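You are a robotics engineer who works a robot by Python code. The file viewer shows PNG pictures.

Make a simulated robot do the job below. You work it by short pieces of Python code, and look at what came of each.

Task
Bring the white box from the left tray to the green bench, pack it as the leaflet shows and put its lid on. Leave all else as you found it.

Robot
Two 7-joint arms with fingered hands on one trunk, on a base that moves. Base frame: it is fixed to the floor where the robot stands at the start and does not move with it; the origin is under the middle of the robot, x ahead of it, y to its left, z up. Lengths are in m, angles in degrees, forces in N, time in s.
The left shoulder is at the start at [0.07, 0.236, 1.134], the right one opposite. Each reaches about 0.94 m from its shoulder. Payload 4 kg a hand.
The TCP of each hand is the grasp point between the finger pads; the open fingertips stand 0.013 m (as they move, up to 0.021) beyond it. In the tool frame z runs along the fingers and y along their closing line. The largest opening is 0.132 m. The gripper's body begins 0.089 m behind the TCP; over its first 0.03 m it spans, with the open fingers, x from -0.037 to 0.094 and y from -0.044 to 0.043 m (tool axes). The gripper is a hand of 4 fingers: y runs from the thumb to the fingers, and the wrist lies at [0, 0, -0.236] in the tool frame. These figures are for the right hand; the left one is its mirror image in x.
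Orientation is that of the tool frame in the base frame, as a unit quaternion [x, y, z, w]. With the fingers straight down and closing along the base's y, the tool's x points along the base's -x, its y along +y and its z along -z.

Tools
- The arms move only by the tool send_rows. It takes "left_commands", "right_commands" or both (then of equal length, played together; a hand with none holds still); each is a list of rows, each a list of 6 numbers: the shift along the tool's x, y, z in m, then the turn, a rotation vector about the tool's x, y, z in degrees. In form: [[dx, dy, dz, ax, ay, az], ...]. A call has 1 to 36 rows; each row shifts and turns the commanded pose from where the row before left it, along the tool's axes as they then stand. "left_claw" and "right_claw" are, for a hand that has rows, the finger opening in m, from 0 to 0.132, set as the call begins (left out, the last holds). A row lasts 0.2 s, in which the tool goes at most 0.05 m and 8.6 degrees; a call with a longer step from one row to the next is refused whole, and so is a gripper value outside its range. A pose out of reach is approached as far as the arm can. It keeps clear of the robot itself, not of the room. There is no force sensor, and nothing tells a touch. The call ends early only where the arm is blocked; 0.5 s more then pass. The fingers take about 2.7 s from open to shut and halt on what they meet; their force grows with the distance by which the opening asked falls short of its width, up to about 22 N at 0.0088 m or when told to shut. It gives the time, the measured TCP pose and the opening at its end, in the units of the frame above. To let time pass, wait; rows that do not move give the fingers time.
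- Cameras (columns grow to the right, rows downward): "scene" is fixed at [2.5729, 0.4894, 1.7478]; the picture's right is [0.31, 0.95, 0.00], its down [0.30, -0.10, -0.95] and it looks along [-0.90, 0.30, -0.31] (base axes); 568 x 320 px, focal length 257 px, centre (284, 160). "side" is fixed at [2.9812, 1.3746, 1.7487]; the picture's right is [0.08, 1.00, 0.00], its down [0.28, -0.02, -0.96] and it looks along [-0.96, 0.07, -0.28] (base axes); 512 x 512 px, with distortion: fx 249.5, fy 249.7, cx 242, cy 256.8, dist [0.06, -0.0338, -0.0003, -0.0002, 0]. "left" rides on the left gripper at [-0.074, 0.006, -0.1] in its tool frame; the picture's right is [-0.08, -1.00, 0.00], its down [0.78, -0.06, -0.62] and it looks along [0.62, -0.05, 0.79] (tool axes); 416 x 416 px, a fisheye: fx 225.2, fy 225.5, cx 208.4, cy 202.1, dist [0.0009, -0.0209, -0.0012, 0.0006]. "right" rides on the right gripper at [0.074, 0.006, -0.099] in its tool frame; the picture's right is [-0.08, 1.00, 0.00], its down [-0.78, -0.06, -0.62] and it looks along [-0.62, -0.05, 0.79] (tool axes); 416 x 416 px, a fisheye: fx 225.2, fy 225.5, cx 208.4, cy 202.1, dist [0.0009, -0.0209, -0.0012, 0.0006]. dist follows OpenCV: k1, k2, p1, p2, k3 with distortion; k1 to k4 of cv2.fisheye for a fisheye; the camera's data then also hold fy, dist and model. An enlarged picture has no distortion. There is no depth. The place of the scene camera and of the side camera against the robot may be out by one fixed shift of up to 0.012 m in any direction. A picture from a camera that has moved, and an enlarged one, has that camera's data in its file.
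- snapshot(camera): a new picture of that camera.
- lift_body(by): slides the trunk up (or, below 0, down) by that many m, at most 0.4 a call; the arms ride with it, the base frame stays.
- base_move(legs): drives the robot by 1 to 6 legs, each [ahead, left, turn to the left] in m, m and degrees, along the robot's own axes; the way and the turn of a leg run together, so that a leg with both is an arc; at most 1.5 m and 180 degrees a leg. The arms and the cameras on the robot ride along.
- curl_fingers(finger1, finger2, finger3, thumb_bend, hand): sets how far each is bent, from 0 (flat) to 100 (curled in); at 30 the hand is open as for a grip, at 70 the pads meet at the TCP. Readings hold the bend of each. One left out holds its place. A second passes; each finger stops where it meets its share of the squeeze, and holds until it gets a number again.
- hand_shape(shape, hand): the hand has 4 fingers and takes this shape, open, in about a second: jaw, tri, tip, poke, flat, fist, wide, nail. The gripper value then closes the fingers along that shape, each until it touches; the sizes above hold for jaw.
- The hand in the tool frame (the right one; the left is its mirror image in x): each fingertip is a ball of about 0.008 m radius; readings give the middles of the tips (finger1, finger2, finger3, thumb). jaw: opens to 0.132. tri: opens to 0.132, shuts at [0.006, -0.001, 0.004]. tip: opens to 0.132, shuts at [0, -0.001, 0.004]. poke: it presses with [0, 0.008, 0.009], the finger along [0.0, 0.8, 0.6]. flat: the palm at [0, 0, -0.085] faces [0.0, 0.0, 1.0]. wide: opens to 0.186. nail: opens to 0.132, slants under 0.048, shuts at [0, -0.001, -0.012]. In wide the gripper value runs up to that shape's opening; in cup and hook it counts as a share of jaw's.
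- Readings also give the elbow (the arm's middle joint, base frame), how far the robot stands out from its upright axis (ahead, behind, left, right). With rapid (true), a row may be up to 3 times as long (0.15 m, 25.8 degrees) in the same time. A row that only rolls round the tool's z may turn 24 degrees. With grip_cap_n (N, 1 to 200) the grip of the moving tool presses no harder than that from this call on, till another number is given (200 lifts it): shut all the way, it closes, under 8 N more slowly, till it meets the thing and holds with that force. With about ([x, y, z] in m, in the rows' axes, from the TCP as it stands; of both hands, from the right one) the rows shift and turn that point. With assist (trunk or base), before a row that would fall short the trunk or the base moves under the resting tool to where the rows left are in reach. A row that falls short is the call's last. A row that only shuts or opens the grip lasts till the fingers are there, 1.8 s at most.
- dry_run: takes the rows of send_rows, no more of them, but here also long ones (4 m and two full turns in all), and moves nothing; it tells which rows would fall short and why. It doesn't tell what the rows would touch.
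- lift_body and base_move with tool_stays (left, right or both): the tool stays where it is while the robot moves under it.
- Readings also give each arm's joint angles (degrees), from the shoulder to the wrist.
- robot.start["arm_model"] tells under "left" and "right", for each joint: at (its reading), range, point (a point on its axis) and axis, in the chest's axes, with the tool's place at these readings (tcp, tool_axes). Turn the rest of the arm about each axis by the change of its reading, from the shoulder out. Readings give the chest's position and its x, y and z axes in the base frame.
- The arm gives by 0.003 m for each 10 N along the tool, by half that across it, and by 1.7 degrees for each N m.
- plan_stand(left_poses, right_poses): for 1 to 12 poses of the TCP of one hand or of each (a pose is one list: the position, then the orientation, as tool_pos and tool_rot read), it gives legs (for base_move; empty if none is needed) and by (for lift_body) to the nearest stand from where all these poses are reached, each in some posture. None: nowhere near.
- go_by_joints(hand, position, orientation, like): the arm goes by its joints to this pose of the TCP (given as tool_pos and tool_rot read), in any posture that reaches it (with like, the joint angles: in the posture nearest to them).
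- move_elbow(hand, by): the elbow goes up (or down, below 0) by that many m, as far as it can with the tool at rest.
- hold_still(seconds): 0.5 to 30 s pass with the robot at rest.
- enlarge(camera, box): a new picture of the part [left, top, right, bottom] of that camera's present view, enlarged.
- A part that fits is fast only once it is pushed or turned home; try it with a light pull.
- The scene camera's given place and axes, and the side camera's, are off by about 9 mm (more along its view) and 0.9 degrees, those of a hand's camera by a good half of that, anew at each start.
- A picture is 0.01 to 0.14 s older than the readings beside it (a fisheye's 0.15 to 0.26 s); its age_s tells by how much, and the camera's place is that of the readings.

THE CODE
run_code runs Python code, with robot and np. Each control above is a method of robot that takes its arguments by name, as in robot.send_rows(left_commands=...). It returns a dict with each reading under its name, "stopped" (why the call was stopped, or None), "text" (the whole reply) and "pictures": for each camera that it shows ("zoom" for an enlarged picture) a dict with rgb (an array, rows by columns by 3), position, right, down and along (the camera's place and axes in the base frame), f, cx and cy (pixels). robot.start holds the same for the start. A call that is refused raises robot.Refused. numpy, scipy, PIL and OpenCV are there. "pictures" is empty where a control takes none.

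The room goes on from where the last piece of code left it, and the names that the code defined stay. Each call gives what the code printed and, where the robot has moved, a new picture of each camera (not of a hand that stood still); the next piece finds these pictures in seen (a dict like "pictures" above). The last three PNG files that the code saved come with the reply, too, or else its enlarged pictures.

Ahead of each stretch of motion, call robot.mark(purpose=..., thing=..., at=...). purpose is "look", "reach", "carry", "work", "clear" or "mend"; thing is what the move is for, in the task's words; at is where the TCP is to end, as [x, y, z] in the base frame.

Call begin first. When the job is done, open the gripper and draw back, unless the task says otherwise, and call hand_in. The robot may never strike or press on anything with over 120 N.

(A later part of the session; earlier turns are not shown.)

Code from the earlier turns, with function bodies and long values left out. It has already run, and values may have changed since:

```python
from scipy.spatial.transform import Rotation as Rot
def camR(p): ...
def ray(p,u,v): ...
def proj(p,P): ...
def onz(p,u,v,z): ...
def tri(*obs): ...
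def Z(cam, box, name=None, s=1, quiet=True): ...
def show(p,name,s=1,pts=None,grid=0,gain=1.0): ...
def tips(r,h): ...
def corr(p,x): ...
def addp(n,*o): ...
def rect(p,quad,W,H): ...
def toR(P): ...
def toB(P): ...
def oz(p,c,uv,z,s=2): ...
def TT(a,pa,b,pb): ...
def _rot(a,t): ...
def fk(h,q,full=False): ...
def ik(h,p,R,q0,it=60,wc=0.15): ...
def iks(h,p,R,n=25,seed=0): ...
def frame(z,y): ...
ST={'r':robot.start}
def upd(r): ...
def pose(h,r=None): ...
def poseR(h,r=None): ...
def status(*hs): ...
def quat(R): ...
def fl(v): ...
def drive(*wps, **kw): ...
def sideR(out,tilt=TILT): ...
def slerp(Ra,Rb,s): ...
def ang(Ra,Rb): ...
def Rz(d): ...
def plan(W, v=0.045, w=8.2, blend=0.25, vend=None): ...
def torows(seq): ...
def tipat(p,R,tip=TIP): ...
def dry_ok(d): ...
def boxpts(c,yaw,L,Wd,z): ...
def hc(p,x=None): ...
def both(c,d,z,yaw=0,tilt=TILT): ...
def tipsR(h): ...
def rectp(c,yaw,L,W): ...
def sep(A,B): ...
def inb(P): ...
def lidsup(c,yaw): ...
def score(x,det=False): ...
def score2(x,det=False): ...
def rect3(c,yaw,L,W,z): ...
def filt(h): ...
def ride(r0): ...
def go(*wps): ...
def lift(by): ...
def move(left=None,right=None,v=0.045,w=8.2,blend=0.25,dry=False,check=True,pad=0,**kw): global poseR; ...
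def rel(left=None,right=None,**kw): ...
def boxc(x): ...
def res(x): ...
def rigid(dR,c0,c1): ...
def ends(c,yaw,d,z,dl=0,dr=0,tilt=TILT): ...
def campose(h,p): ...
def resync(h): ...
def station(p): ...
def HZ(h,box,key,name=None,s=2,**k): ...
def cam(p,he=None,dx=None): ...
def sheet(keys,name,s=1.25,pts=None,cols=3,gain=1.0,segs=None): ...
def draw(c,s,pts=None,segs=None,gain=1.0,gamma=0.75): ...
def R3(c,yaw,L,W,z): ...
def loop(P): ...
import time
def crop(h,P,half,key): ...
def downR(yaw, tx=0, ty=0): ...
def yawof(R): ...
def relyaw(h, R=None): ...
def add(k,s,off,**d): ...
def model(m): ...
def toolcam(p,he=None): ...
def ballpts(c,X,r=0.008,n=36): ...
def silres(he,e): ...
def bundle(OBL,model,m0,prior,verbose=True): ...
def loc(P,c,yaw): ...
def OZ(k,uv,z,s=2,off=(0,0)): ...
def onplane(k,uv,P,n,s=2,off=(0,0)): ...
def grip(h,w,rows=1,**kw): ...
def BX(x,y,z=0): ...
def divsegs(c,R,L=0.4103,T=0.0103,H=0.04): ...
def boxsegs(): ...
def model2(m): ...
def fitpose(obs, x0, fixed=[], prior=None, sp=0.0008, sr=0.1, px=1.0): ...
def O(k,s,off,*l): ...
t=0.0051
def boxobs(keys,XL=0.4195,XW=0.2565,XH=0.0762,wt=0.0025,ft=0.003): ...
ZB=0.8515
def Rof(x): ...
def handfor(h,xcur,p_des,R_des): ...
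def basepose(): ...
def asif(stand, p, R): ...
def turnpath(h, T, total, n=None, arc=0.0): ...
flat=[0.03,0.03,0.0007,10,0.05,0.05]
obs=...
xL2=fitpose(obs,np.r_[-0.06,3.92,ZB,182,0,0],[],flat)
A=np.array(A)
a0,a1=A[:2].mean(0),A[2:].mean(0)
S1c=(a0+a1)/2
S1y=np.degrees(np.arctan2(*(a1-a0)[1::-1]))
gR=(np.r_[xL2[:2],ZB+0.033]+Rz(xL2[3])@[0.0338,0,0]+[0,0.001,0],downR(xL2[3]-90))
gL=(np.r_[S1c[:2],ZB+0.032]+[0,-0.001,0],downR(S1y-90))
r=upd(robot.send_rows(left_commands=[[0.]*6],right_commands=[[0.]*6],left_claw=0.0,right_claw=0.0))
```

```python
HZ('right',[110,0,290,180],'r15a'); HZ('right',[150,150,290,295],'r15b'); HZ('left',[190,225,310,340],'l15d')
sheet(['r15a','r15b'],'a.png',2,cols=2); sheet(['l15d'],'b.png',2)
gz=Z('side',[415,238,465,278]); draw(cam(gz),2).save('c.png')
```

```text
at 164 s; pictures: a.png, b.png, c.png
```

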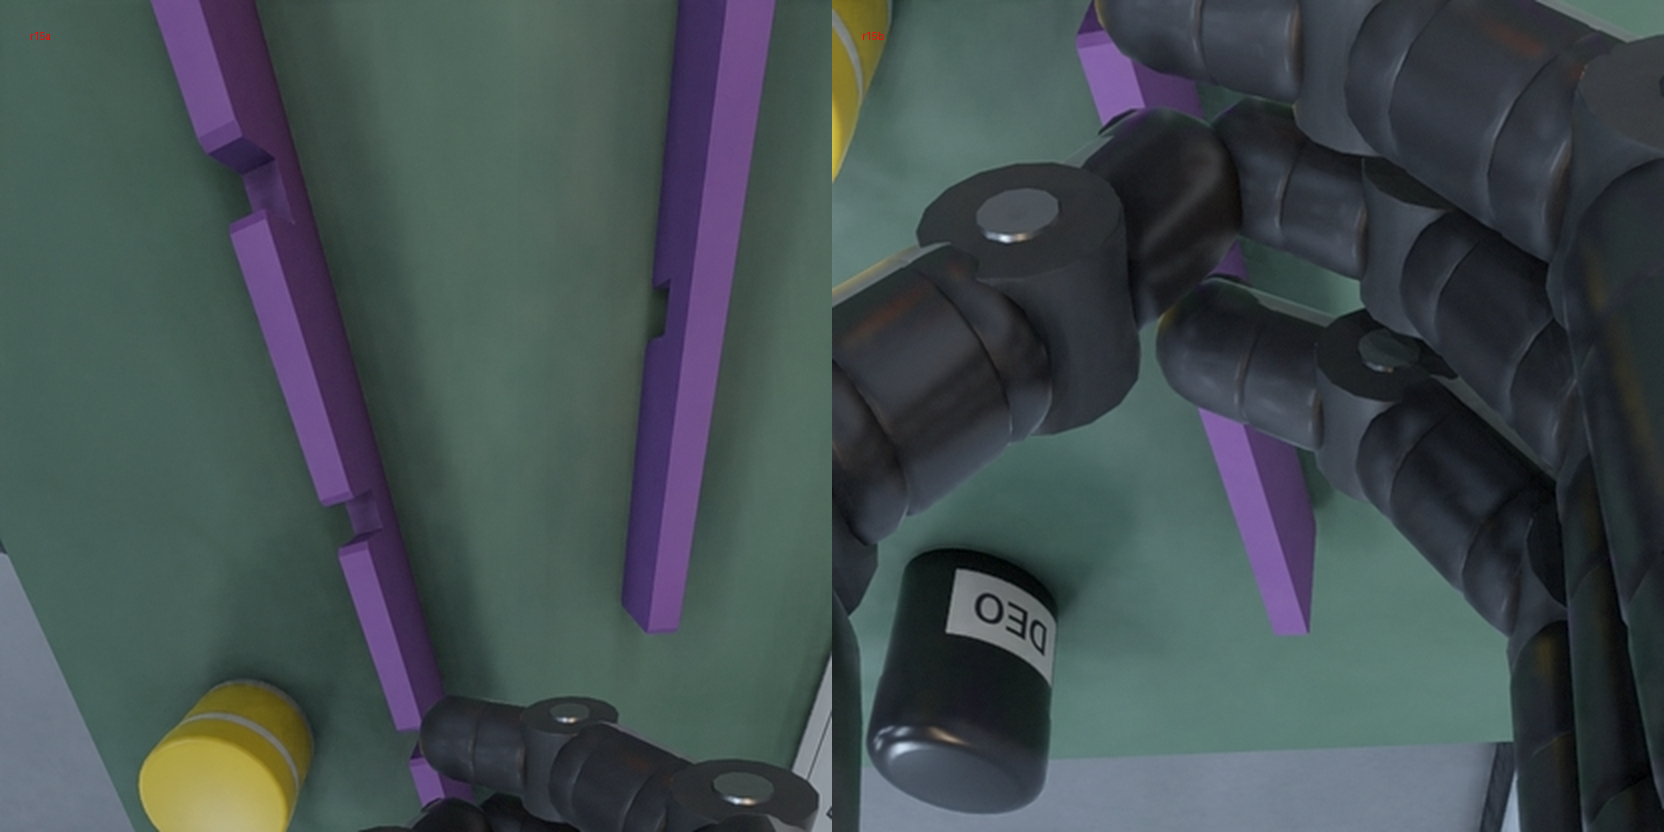

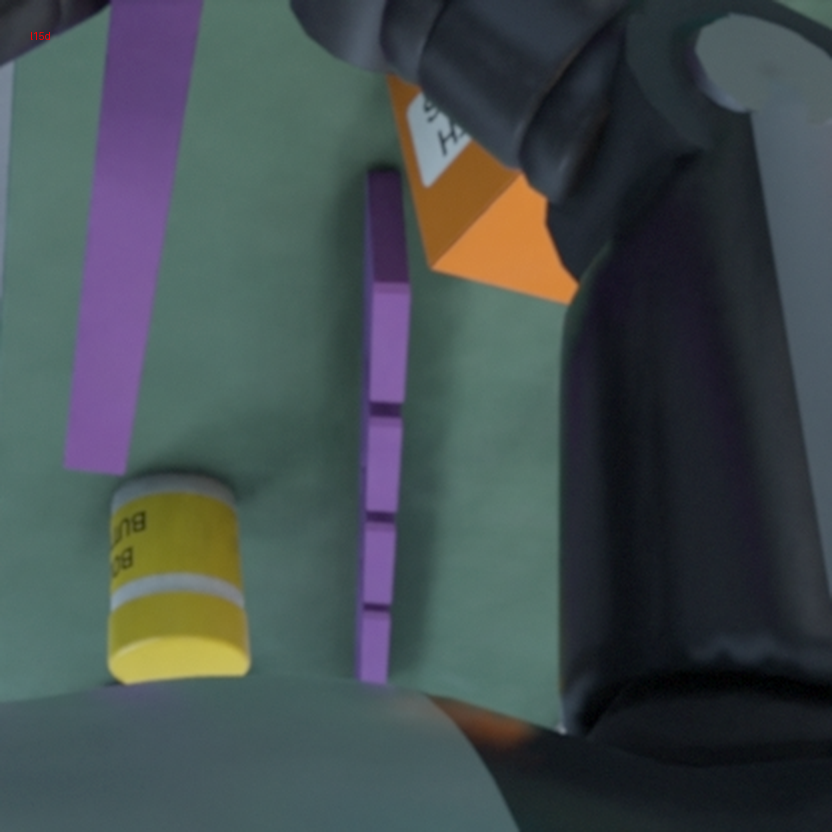

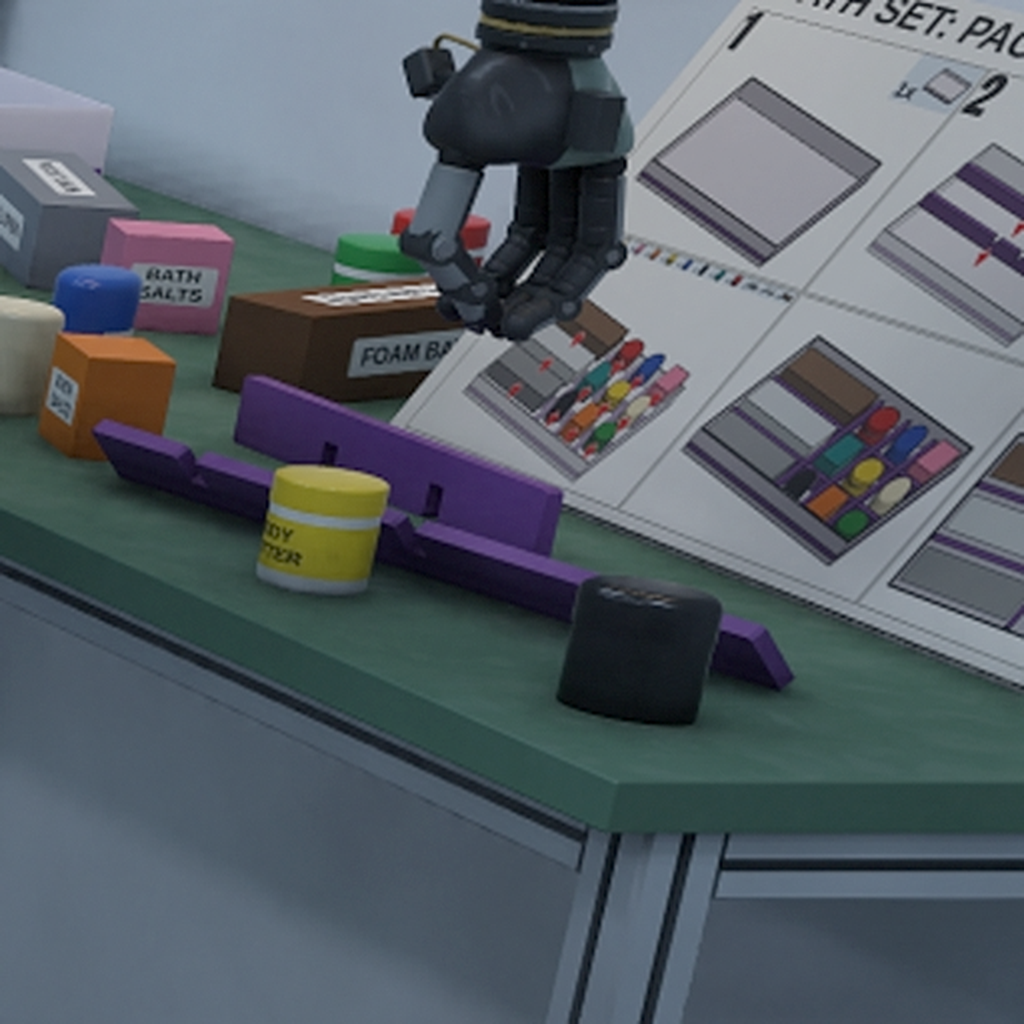

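```python
obs=O('r15a',2,0,((196,139),(0.1465,t,0.04)),((236,120),(0.1465,-t,0.04)),((231,236),(0.1315,t,0.04)),((269,219),(0.1315,-t,0.04)),((319,500),(0.077,t,0.04)),((352,492),(0.077,-t,0.04)),((339,556),(0.062,t,0.04)),((369,548),(0.062,-t,0.04)),((274,160),(0.145,-t,0.02)),((294,224),(0.133,-t,0.02)))
obs+=O('r15b',2,832,((1077,45),(-0.0095,t,0.04)),((1274,635),(-0.2032,t,0.04)),((1309,634),(-0.2032,-t,0.04)),((1317,523),(-0.2053,-t,0.0)))
xL2=fitpose(obs,np.r_[-0.05,3.90,ZB+0.003,190,0,-35],[],[0.03,0.03,0.001,10,0.3,20])
_,P=divsegs(xL2[:3],Rof(xL2)); print(P)
print('yellow top',[OZ('r15a',uv,ZB+0.063) for uv in((139,785),(205,733),(292,812),(215,810))])
print([ (Rof(xL2)@[x_,t,0.04]+xL2[:3]).round(4) for x_ in(0,-0.03,-0.06)])
```

```text
pose [ -0.0652   3.9035   0.855  191.0647   0.2597  -8.1522] sd [0.0008 0.001  0.0007 0.1227 0.1666 0.817 ] 
 res [ 0.8  0.7  0.7  0.1 -0.6 -0.1 -0.6 -0.2  0.2  0.2 -0.2 -0.7 -0.3  0.5  0.2  0.2 -0.  -2.1  0.1  0.9 -0.4  0.3  0.4 -1.   0.2 -1.1 -0.3  2.1]
[[ 0.1352  3.9479  0.8567]
 [-0.2675  3.8691  0.8548]
 [-0.2655  3.8591  0.8534]
 [ 0.1371  3.9379  0.8552]
 [ 0.1361  3.9423  0.8963]
 [-0.2666  3.8635  0.8944]
 [-0.2646  3.8535  0.8929]
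 [ 0.138   3.9323  0.8948]]
yellow top [array([-0.0623,  3.8036,  0.9145]), array([-0.0795,  3.8322,  0.9145]), array([-0.0484,  3.8536,  0.9145]), array([-0.0509,  3.8266,  0.9145])]
[array([-0.0633,  3.8929,  0.8939]), array([-0.0339,  3.8987,  0.894 ]), array([-0.0044,  3.9045,  0.8942])]
at 164 s; pictures: none, as the robot has not moved
```

```python
time.sleep(1.0)
HZ('right',[80,0,270,190],'r16a'); HZ('right',[140,150,290,295],'r16b'); HZ('left',[190,225,310,340],'l16d')
sheet(['r16a','r16b'],'a.png',2,cols=2); sheet(['l16d'],'b.png',2)
gz=Z('side',[415,238,465,278]); draw(cam(gz),2).save('c.png')
```

```text
at 164 s; pictures: a.png, b.png, c.png
```

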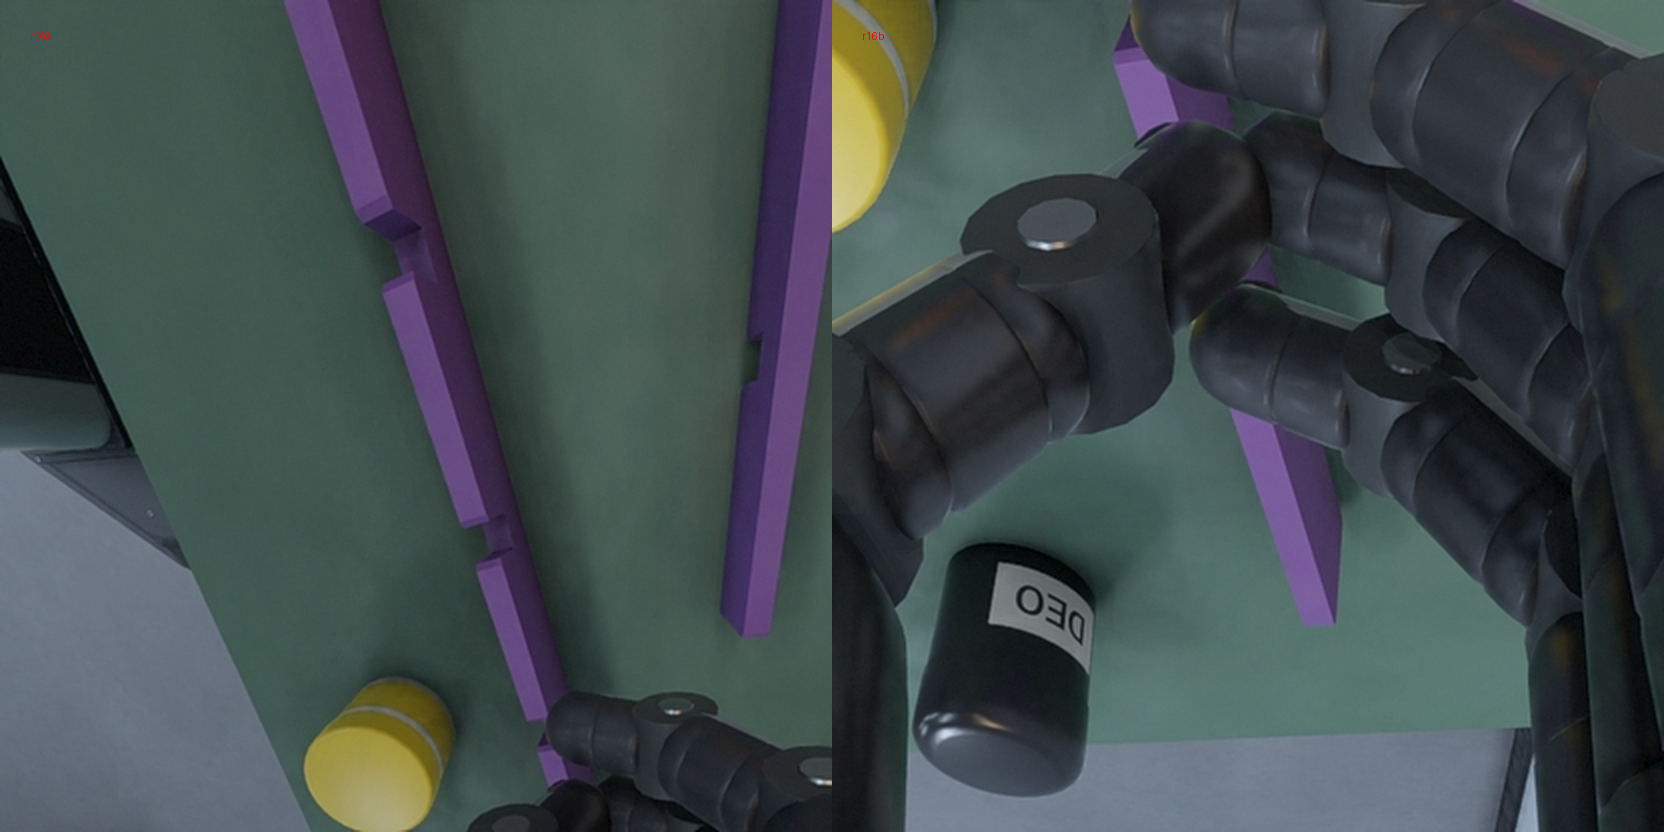

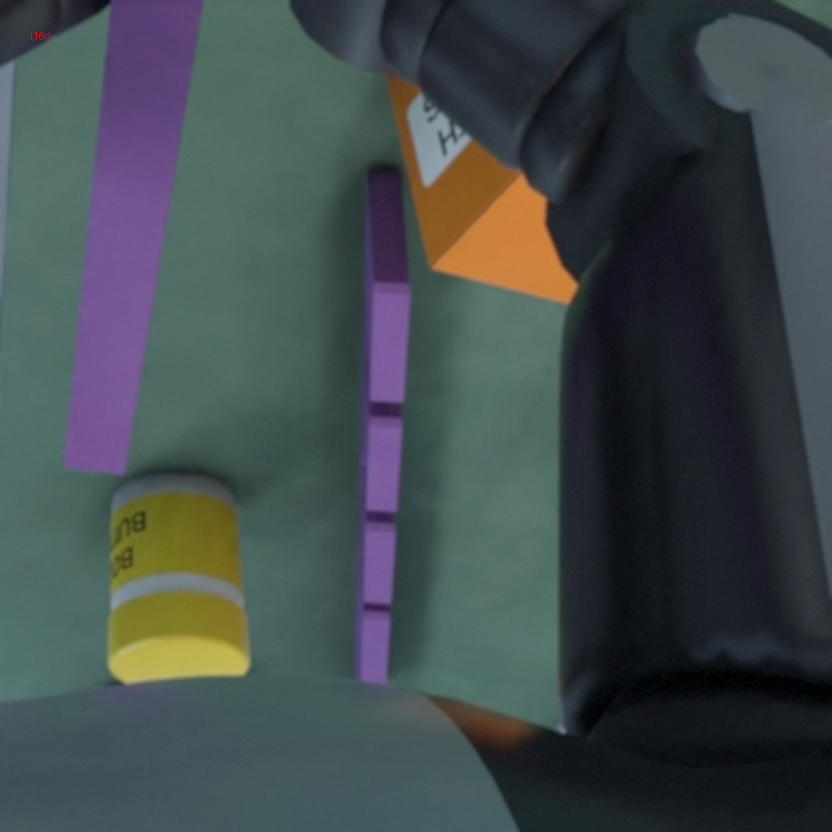

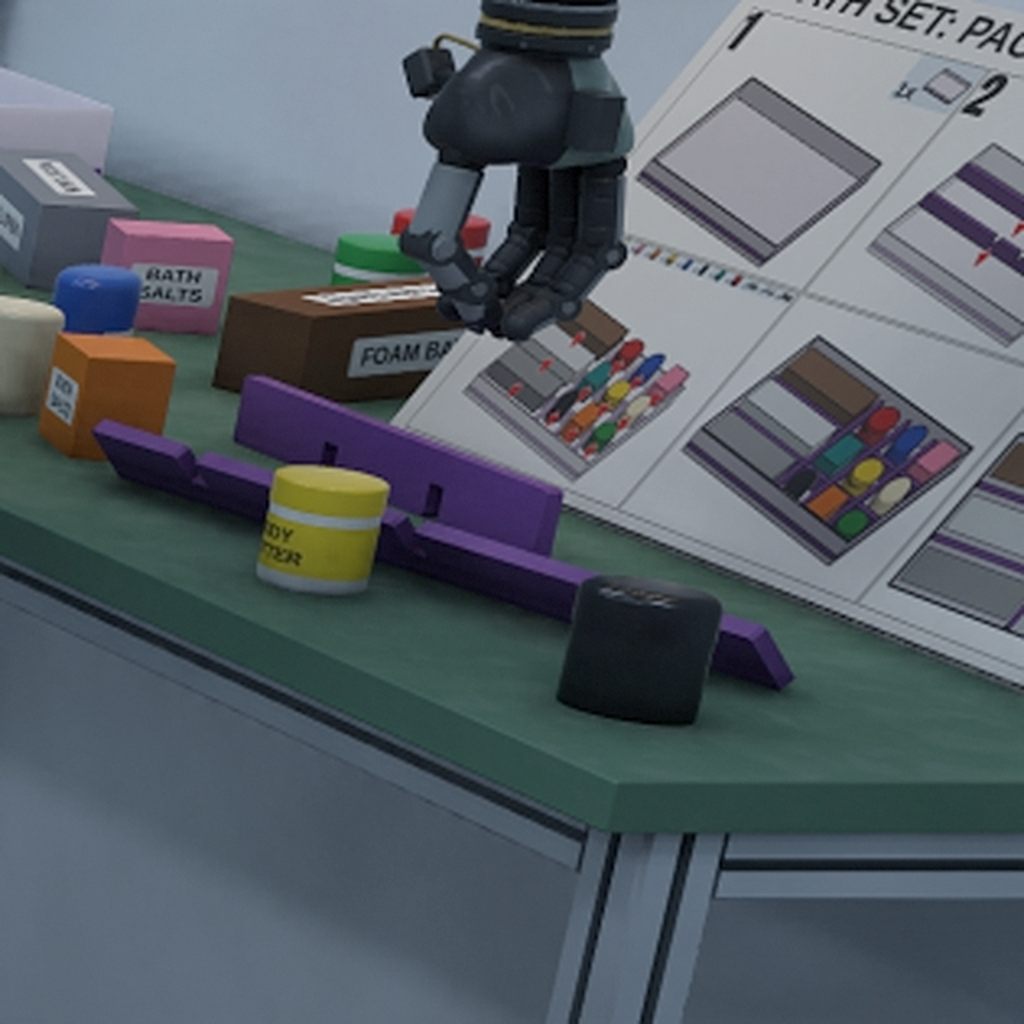

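```python
r=upd(robot.hold_still(seconds=0.5)); print(r['clock'],r['left_fingertips'],r['left_grip_width'])
HZ('right',[80,0,270,190],'r16a'); HZ('right',[140,150,290,295],'r16b'); HZ('left',[190,225,310,340],'l16d')
sheet(['r16a','r16b'],'a.png',2,cols=2); sheet(['l16d'],'b.png',2)
gz=Z('side',[415,238,465,278]); draw(cam(gz),2).save('c.png')
```

```text
164.7 [[-0.0225, 0.0089, 0.0053], [0.0005, 0.0085, 0.0062], [0.0229, 0.0088, 0.0051], [-0.0007, -0.0132, 0.003]] 0.005
at 165 s; pictures: scene, side, a.png, b.png, c.png
```

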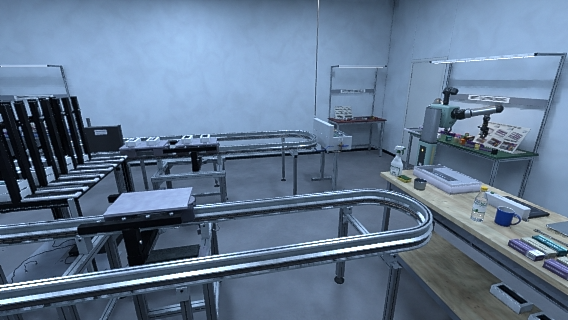

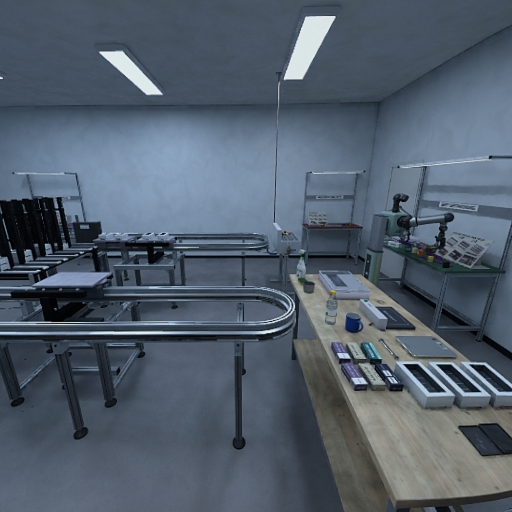

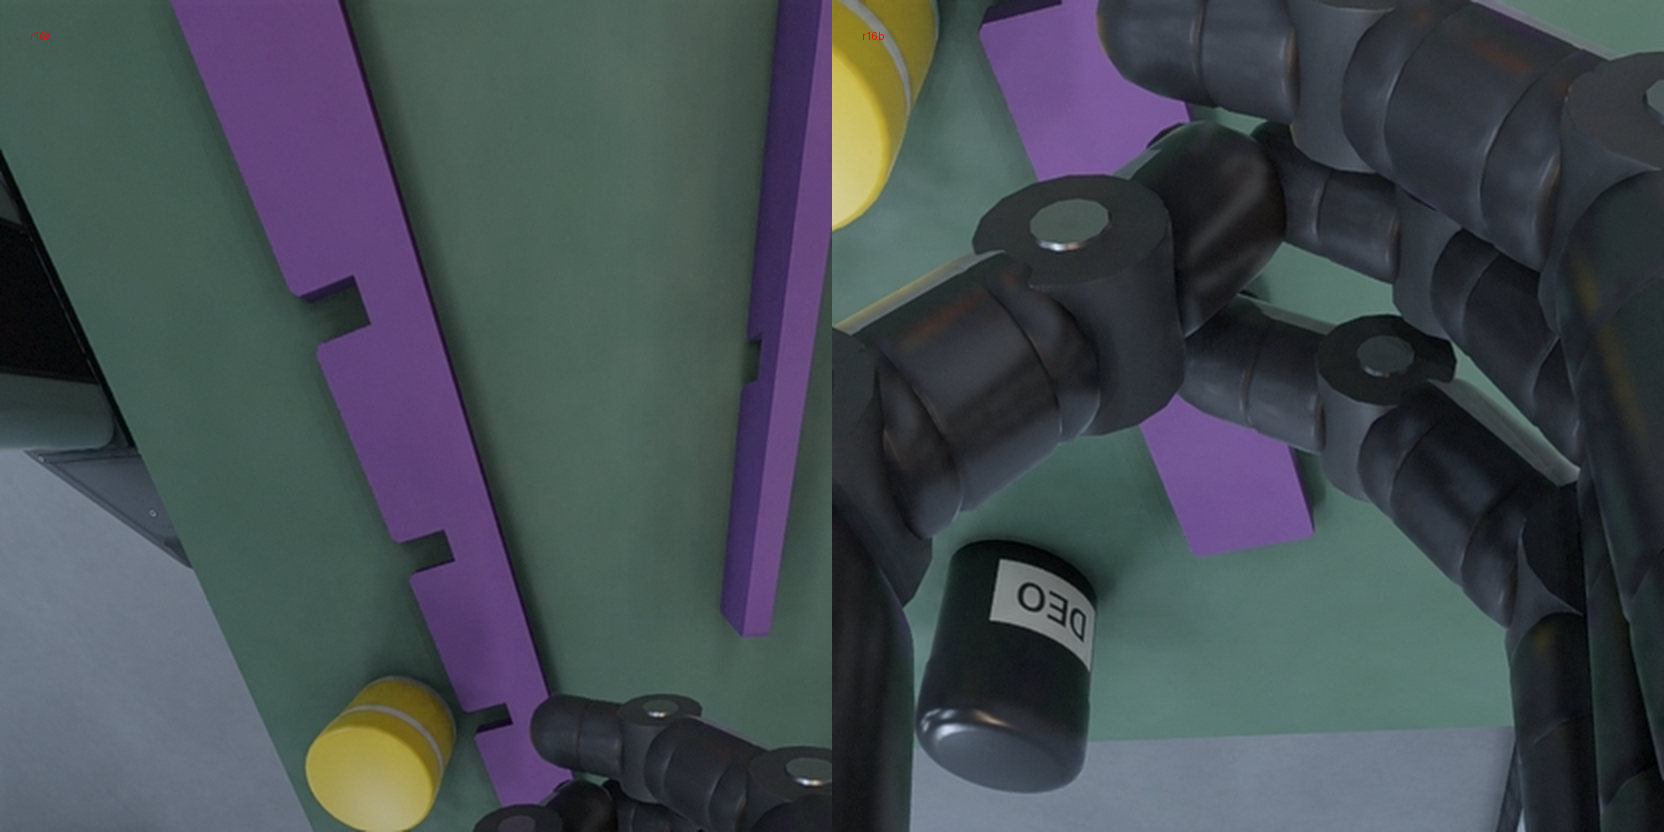

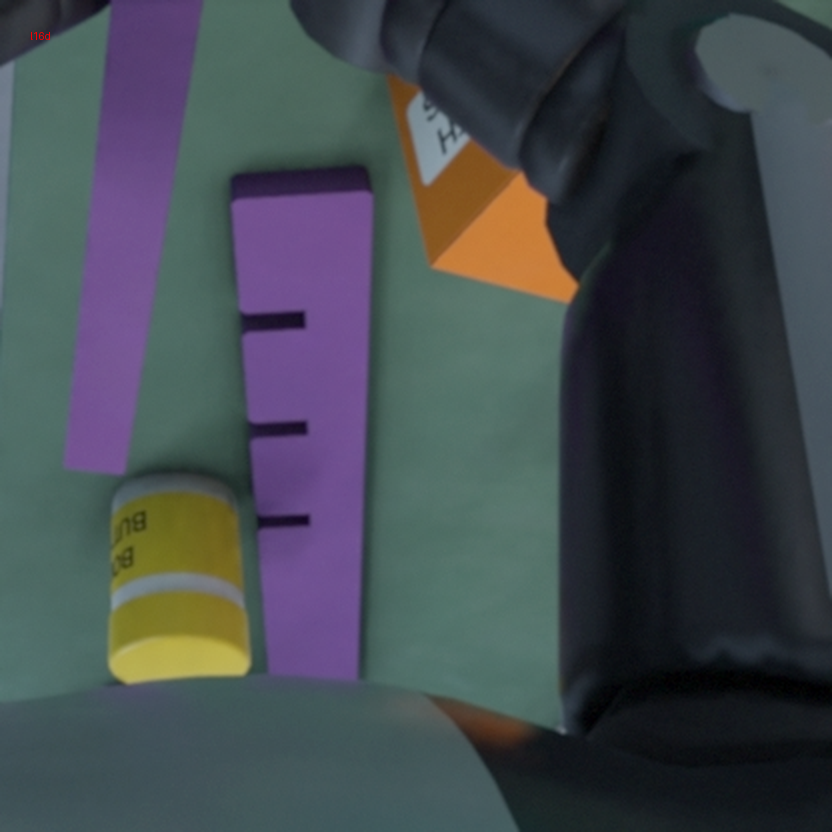

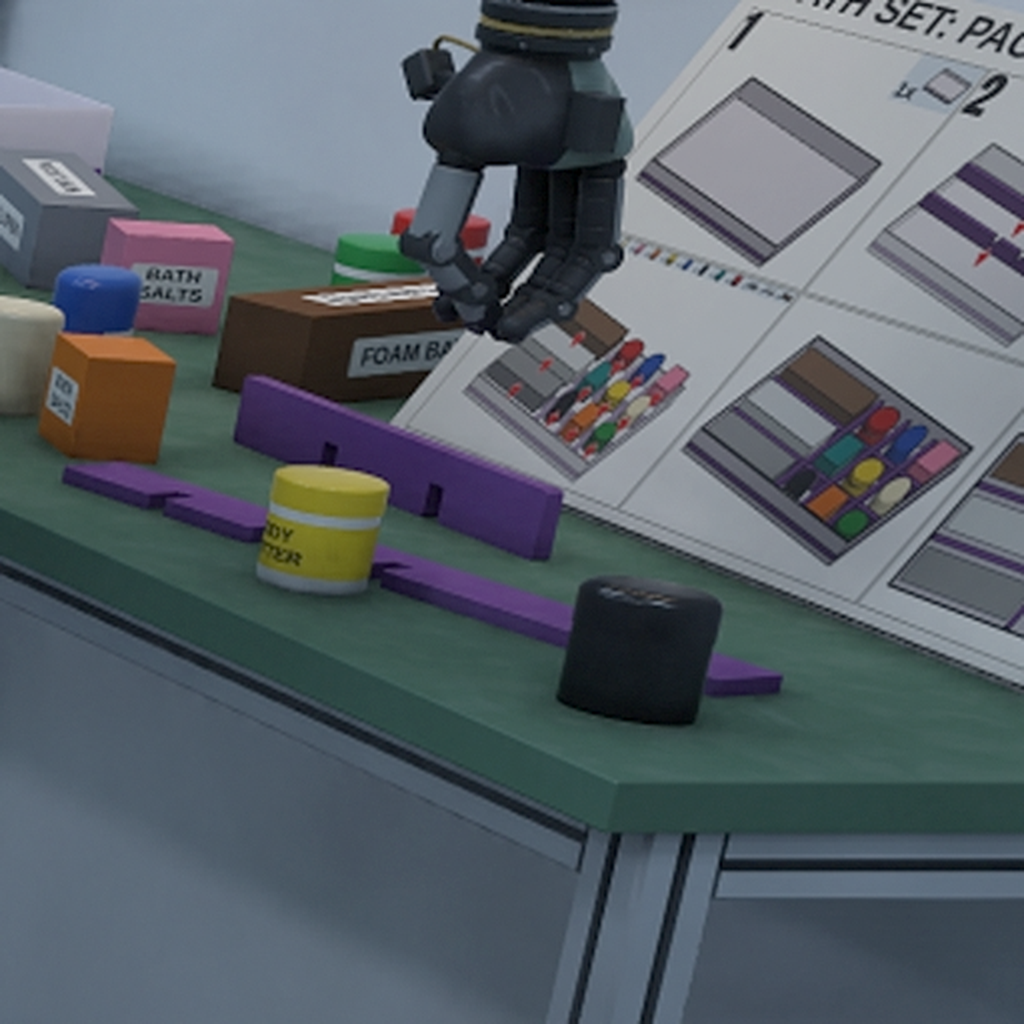

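```python
obs=O('r16a',2,0,((354,276),(0.145,-t,0.02)),((371,324),(0.133,-t,0.02)),((443,531),(0.0755,-t,0.02)),((455,560),(0.0635,-t,0.02)),((506,704),(0.004,-t,0.02)),((513,723),(-0.008,-t,0.02)))
obs+=O('r16b',2,832,((1200,556),(-0.2053,-t,0.038)),((1309,537),(-0.2053,-t,0.002)))
obs+=O('l16d',2,0,((234,199),(0.2053,-t,0.038)),((368,191),(0.2053,-t,0.002)),((304,311),(0.145,-t,0.02)),((305,327),(0.133,-t,0.02)))
xF=fitpose(obs,np.r_[-0.06,3.89,ZB+0.005,191,0,-90],[],[0.03,0.03,0.0007,10,0.05,0.05])
_,P=divsegs(xF[:3],Rof(xF)); print(P)
print('bench right edge',[OZ('r14b',uv,ZB,2,(832,0)) for uv in((873,748),(1300,738),(1600,730))])
print('deo top',[OZ('r14k',uv,ZB+0.06,1.4,(582,0)) for uv in((752,378),(990,430),(870,420),(900,475),(850,352))])
print('leaflet corner',OZ('r14b',(1591,652),ZB+0.003,2,(832,0)))
```

```text
pose [ -0.0641   3.8982   0.8562 190.9798  -0.0047 -90.0004] sd [0.0008 0.0008 0.0005 0.1485 0.0489 0.05  ] 
 res [-0.8 -0.9  0.2  1.5  0.1 -1.1  0.1  1.3 -0.7 -1.5 -0.1  0.6  1.  -0.1 -0.7  0.5  3.4 -0.4 -2.3 -0.2  0.4 -0.6  0.1  1.6]
[[ 0.1372  3.9373  0.8613]
 [-0.2655  3.8591  0.8614]
 [-0.2655  3.8591  0.8511]
 [ 0.1372  3.9373  0.851 ]
 [ 0.1449  3.898   0.8613]
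 [-0.2579  3.8198  0.8614]
 [-0.2579  3.8198  0.8511]
 [ 0.1449  3.898   0.851 ]]
bench right edge [array([0.2738, 3.7528, 0.8515]), array([0.2753, 3.9404, 0.8515]), array([0.2755, 4.0704, 0.8515])]
deo top [array([0.1584, 3.8094, 0.9115]), array([0.1824, 3.8602, 0.9115]), array([0.1767, 3.833 , 0.9115]), array([0.201 , 3.8363, 0.9115]), array([0.1494, 3.833 , 0.9115])]
leaflet corner [0.2143 4.0553 0.8545]
at 165 s; pictures: none, as the robot has not moved
```

```python
def inchest(stand,p,R,cz=None):
    cz=cz or ST['r']['chest position'][2]; D=Rz(-stand[2]); return D@(np.array(p,float)-[stand[0],stand[1],cz])-[0.004,0,0],D@R
def chain(h,stand,poses,q0=None,cz=None):
    q=np.array(q0 if q0 is not None else ST['r'][h+'_joint angles'])
    for p,R in poses:
        q,e,mg=ik(h,*inchest(stand,p,R,cz),q,it=40); print(q.round(0),round(e,4),round(mg))
    return q
SD=(0.06,3.36,90)
def rollR(a): return Rot.from_euler('x',a,degrees=True).as_matrix()@downR(-90)
seq=[((0.05,3.9,0.95),downR(0)),((0.05,3.9,0.865),downR(-79)),((0.29,3.945,0.865),downR(-90)),((0.33,3.93,0.93),rollR(20)),((0.36,3.88,0.90),rollR(55)),((0.35,3.87,0.857),rollR(90)),((0.35,3.94,0.857),rollR(90)),((0.35,3.95,0.87),rollR(45)),((0.35,3.97,0.877),rollR(0)),((0.18,3.97,0.95),downR(180)),((0.18,3.97,0.87),downR(90))]
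print(rollR(90)); chain('right',SD,seq)
```

```text
[[ 1.  0.  0.]
 [ 0. -0.  1.]
 [ 0. -1. -0.]]
[ 74.   1. -72.  76. -84. -32. 172.] 0.521 0
[  33.   -5.  -47.   77.   56. -115.  160.] 0.0001 0
[  29.   11.  -23.   83.   51. -115.  148.] 0.0075 0
[  17.   17.  -18.  109.   54. -109.  147.] 0.0 6
[ -9. -23.  37. 125. -40. -54. 172.] 0.0489 0
[-19. -19.  34. 100. -39.  10. 166.] 0.0 4
[ -8. -19.  36.  92. -39.   6. 162.] 0.0 4
[  3. -23.  27. 112.  -6. -65. 151.] 0.0 0
[  33.   12.  -16.   77.   49. -114.  141.] 0.0 1
[ 71. -19.  -4.  16.  84. -91. 145.] 0.3873 0
[112. -22. 147.  77.  24.  37. 172.] 0.3974 0
at 165 s; pictures: none, as the robot has not moved
```

```python
seq[0]=((0.05,3.9,0.95),downR(185)); chain('right',SD,seq)
print()
for o in iks('right',*inchest(SD,(0.35,3.94,0.857),rollR(90)),n=16): print(o[0].round(0),round(o[1]),o[2])
```

```text
[ 101.    4. -115.   82.  -68.   14.   74.] 0.0 16
[  89.    2. -114.   74.  -66.    6.  -28.] 0.0 18
[  87.   32. -110.   79.  -69.    2.  -43.] 0.0 15
[  87.   53. -101.  108.  -66.  -21.  -39.] 0.0 18
[  44.   73.  -97.  125.   28.  -50. -110.] 0.0 19
[   0.   46.  -67.   96.   67.   -2. -139.] 0.0 17
[   7.   43.  -64.   88.   59.   -5. -136.] 0.0 25
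[ 24.  59. -51. 112. -20. -49. -94.] 0.0 32
[  84.   36. -101.   69.  -74.    0.  -56.] 0.0 10
[  98.   17. -114.   74.  -71.   13.   58.] 0.0 13
[  83.   16. -103.   65.  -74.    0.  140.] 0.0 10

[   1.   40.  -53.   90.   52.   -0. -140.] 32 [ 0.0896 -0.4399 -0.2818]
[ -8. -19.  37.  92. -39.   6. 162.] 4 [ 0.0485 -0.1409 -0.3346]
at 165 s; pictures: none, as the robot has not moved
```

```python
pc=np.array([-0.0603,3.8786,ZB])+Rz(10.98)@[0.115,0,0]
robot.mark(purpose='mend',thing='long divider',at=fl(toB(pc+[0,0,0.014])))
TR=asif(SD,pc+[0,0,0.11],downR(10.98-90))
move(right=turnpath('right',TR,190,3,arc=0.02),right_claw=0.062)
go(SD); status()
HZ('right',[100,30,320,250],'r17a'); sg_,_=divsegs(xF[:3],Rof(xF)); sheet(['r17a'],'a.png',2,segs=sg_)
```

```text
right 25 rows, off [0.9 0.6 1.2] mm 0.25 deg w 0.0615
legs [[-0.06618, -0.36313, 0.15]]
t 173.9 base(room) [0.0583 3.3636] 90.15 chest z 1.3
left [-0.1205  3.7071  0.9826] y [-0.0028 -1.      0.0019] z [ 0.0021 -0.0019 -1.    ] w 0.005 bend [69.0, 69.0, 70.0, 68.0] 
    q [111.0, 41.3, -115.2, 140.9, -71.0, 1.4, 6.1] elb [-0.3872  3.6959  1.3906]
right [0.0524 3.9018 0.9628] y [ 0.1902 -0.9817  0.0039] z [-0.0014 -0.0043 -1.    ] w 0.0615 bend [51.0, 51.0, 51.0, 51.0] 
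    q [112.4, 0.5, -128.6, 87.7, -52.4, 23.8, -13.3] elb [0.2694 3.7622 1.417 ]
at 174 s; pictures: scene, right, left, side, a.png
```

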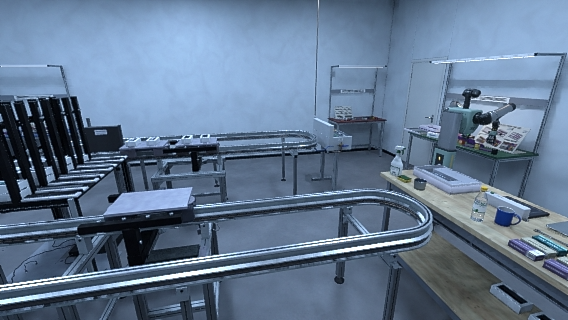

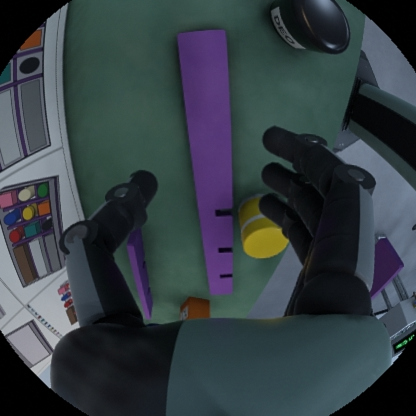

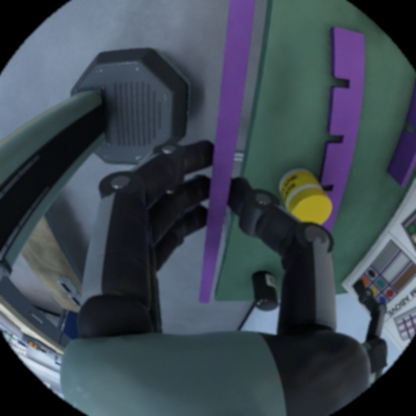

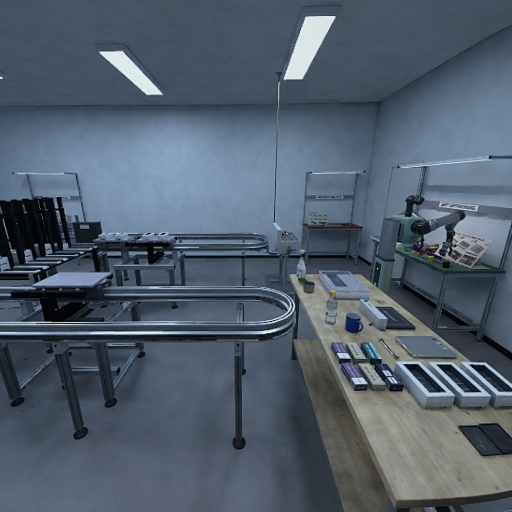

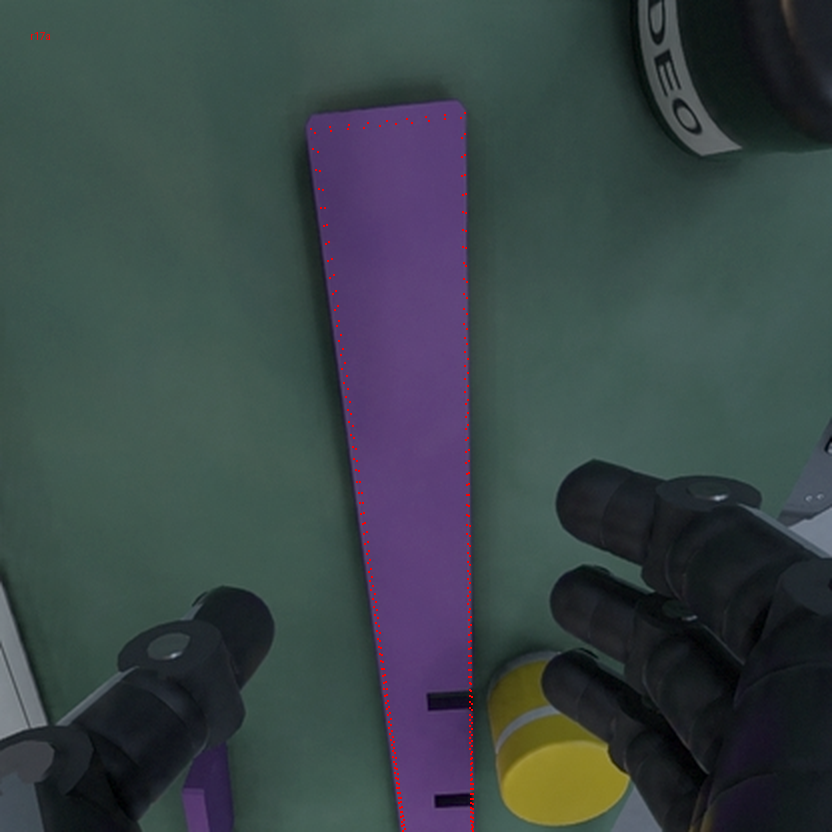

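```python
zt=ZB+0.0135
move(right=[(np.r_[pc[:2],zt+0.02],downR(10.98-90)),(np.r_[pc[:2],zt],downR(10.98-90))],v=[0.035,0.01])
grip('right',0.0,grip_cap_n=10)
move(right=[(np.r_[pc[:2]+[0.025,0.04],zt],downR(6-90)),(np.r_[0.17,3.946,zt],downR(-90)),(np.r_[0.295,3.946,zt],downR(-90))],v=0.025,w=3); print(ST['r']['right_fingertips'])
HZ('right',[100,0,320,300],'r18a'); sheet(['r18a'],'a.png',2); gz=Z('side',[435,238,505,288]); draw(cam(gz),2).save('c.png')
```

```text
right 6 rows, off [-1.4 -0.2  1.1] mm 0.26 deg w 0.0619
right w 0.0377 [59.0, 59.0, 59.0, 58.0] [[0.0227, 0.026, 0.0047], [-0.0004, 0.0269, 0.0048], [-0.0233, 0.0274, 0.0047], [0.0002, -0.0284, 0.0036]]
right 12 rows, off [ 1.4 -0.2  0.4] mm 0.23 deg w 0.0376
[[0.0227, 0.026, 0.0047], [-0.0001, 0.0266, 0.0051], [-0.0229, 0.0263, 0.0046], [0.0004, -0.0287, 0.0028]]
at 181 s; pictures: scene, right, side, a.png, c.png
```

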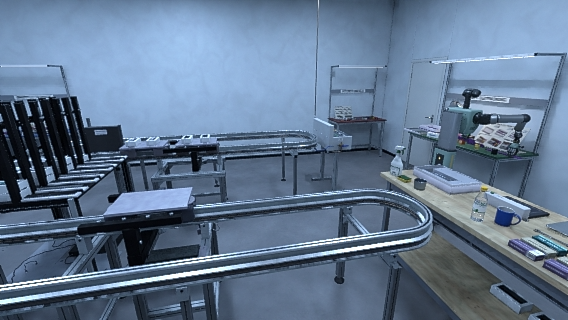

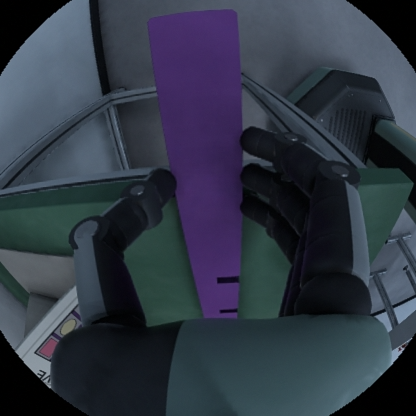

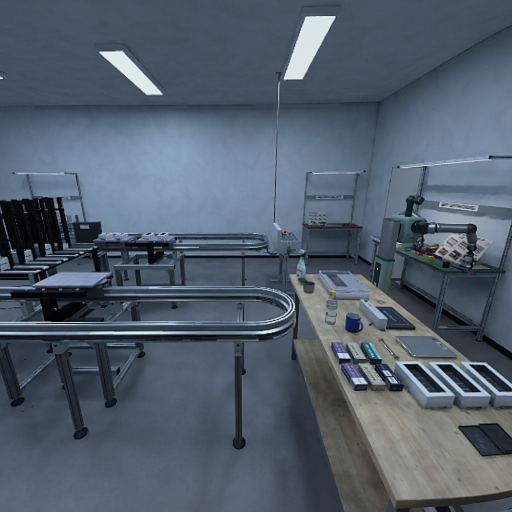

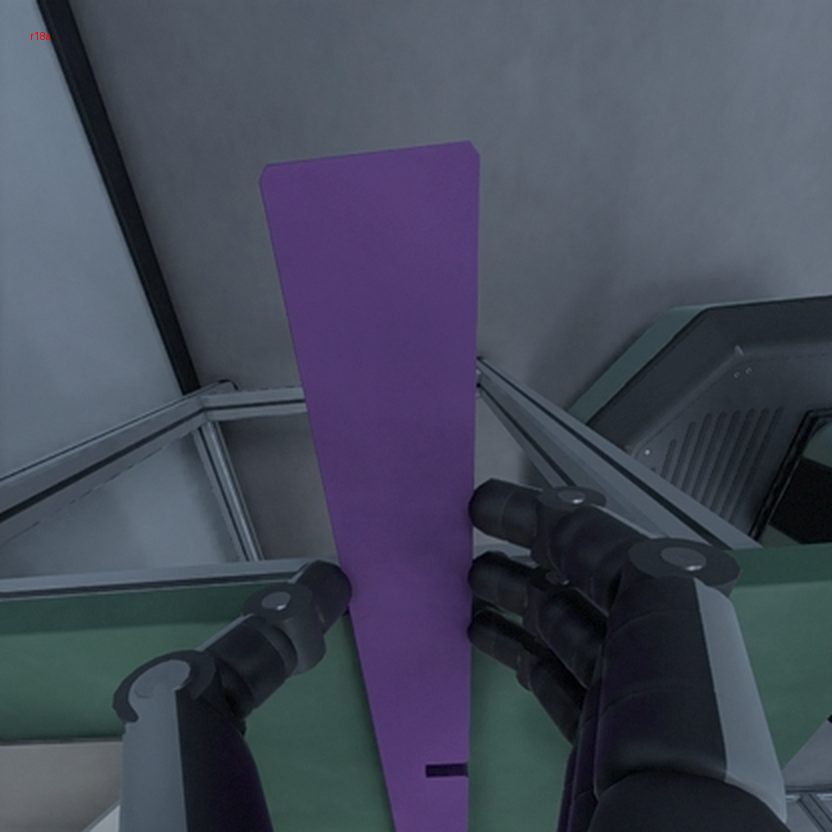

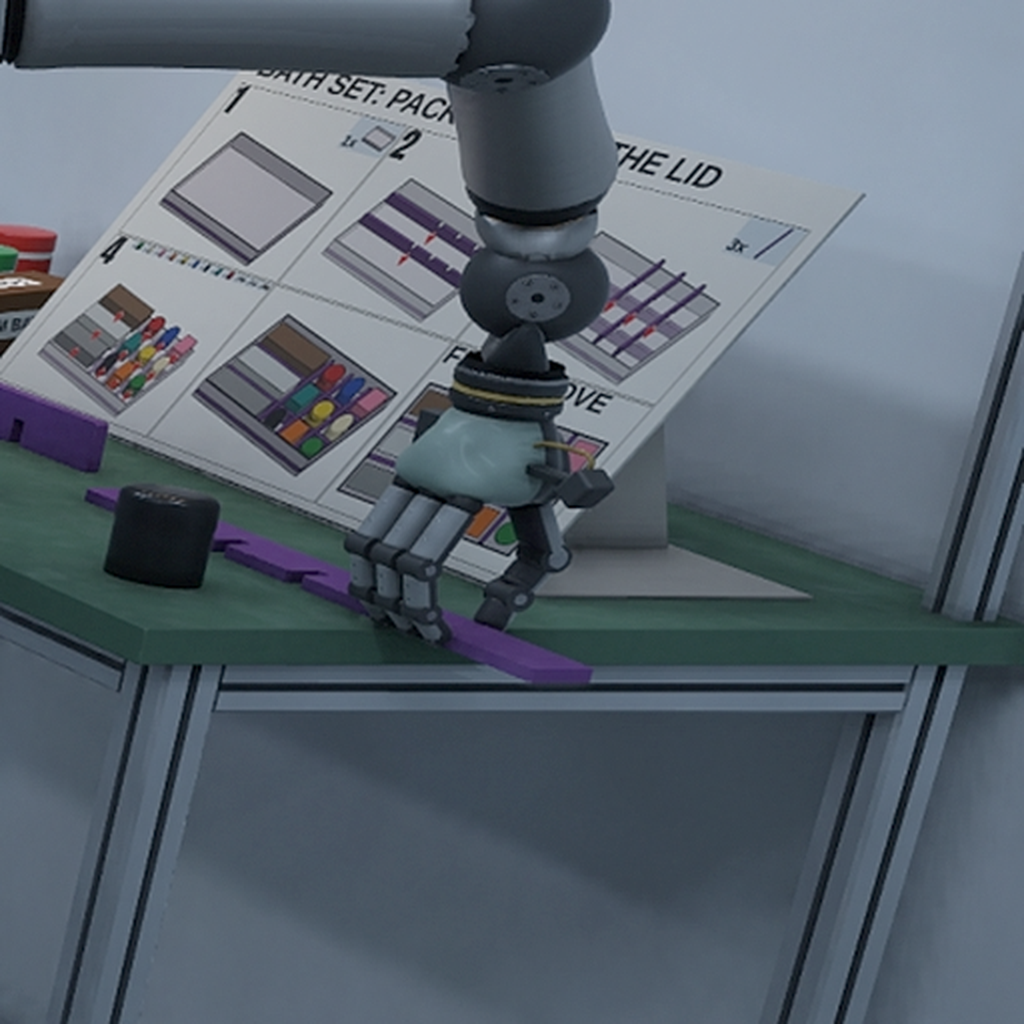

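```python
print([OZ('r18a',uv,ZB+0.0102) for uv in((260,180),(480,155),(390,800),(468,800))])
grip('right',0.06)
W=[(np.array([0.315,3.943,0.90]),rollR(5)),(np.array([0.345,3.895,0.90]),rollR(55)),(np.array([0.342,3.895,0.858]),rollR(90)),(np.array([0.342,3.941,0.856]),rollR(90))]
S=move(right=W,v=[0.025,0.03,0.03,0.018],dry=True)
```

```text
[array([0.3869, 3.9669, 0.8617]), array([0.387 , 3.9262, 0.8617]), array([0.1627, 3.9663, 0.8617]), array([0.159 , 3.9254, 0.8617])]
right w 0.059 [52.0, 52.0, 52.0, 52.0] [[0.0228, 0.0381, 0.0048], [0.0, 0.0373, 0.0065], [-0.0223, 0.0377, 0.0056], [0.0, -0.0391, 0.0039]]
16 rows; every row is in reach
at 182 s; pictures: scene, right, side
```

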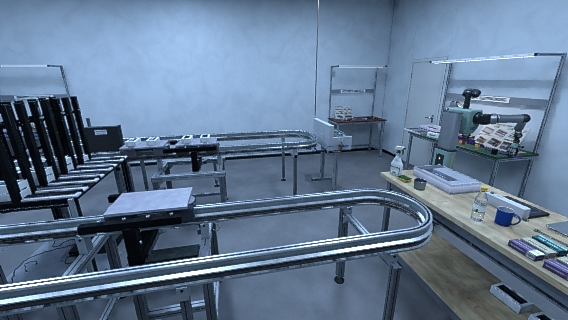

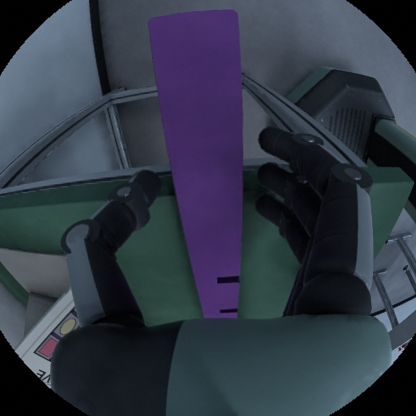

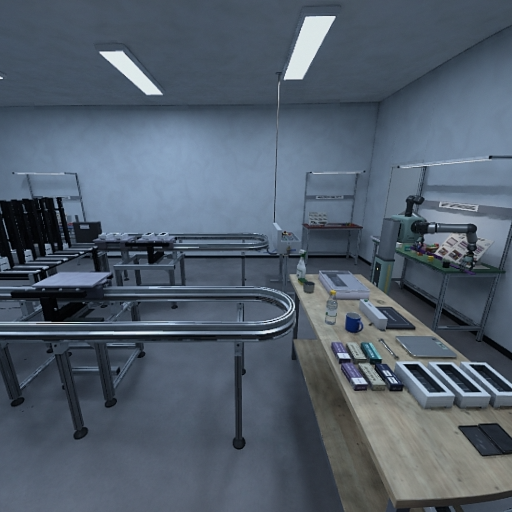

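```python
move(right=W,v=[0.025,0.03,0.03,0.018]); status('right')
gz=Z('side',[425,238,505,298]); draw(cam(gz),2).save('c.png')
```

```text
right 16 rows, off [-0.7 -0.1 -1. ] mm 0.2 deg w 0.0598
t 185.7 base(room) [0.0583 3.3636] 90.15 chest z 1.3013
right [0.3413 3.9409 0.855 ] y [ 0.0013  0.0029 -1.    ] z [0.0016 1.     0.0029] w 0.0598 bend [52.0, 52.0, 52.0, 52.0] 
    q [25.3, 45.3, -93.6, 86.0, 74.2, -16.6, -128.0] elb [0.5178 3.5435 1.0599]
at 186 s; pictures: scene, right, side, c.png
```

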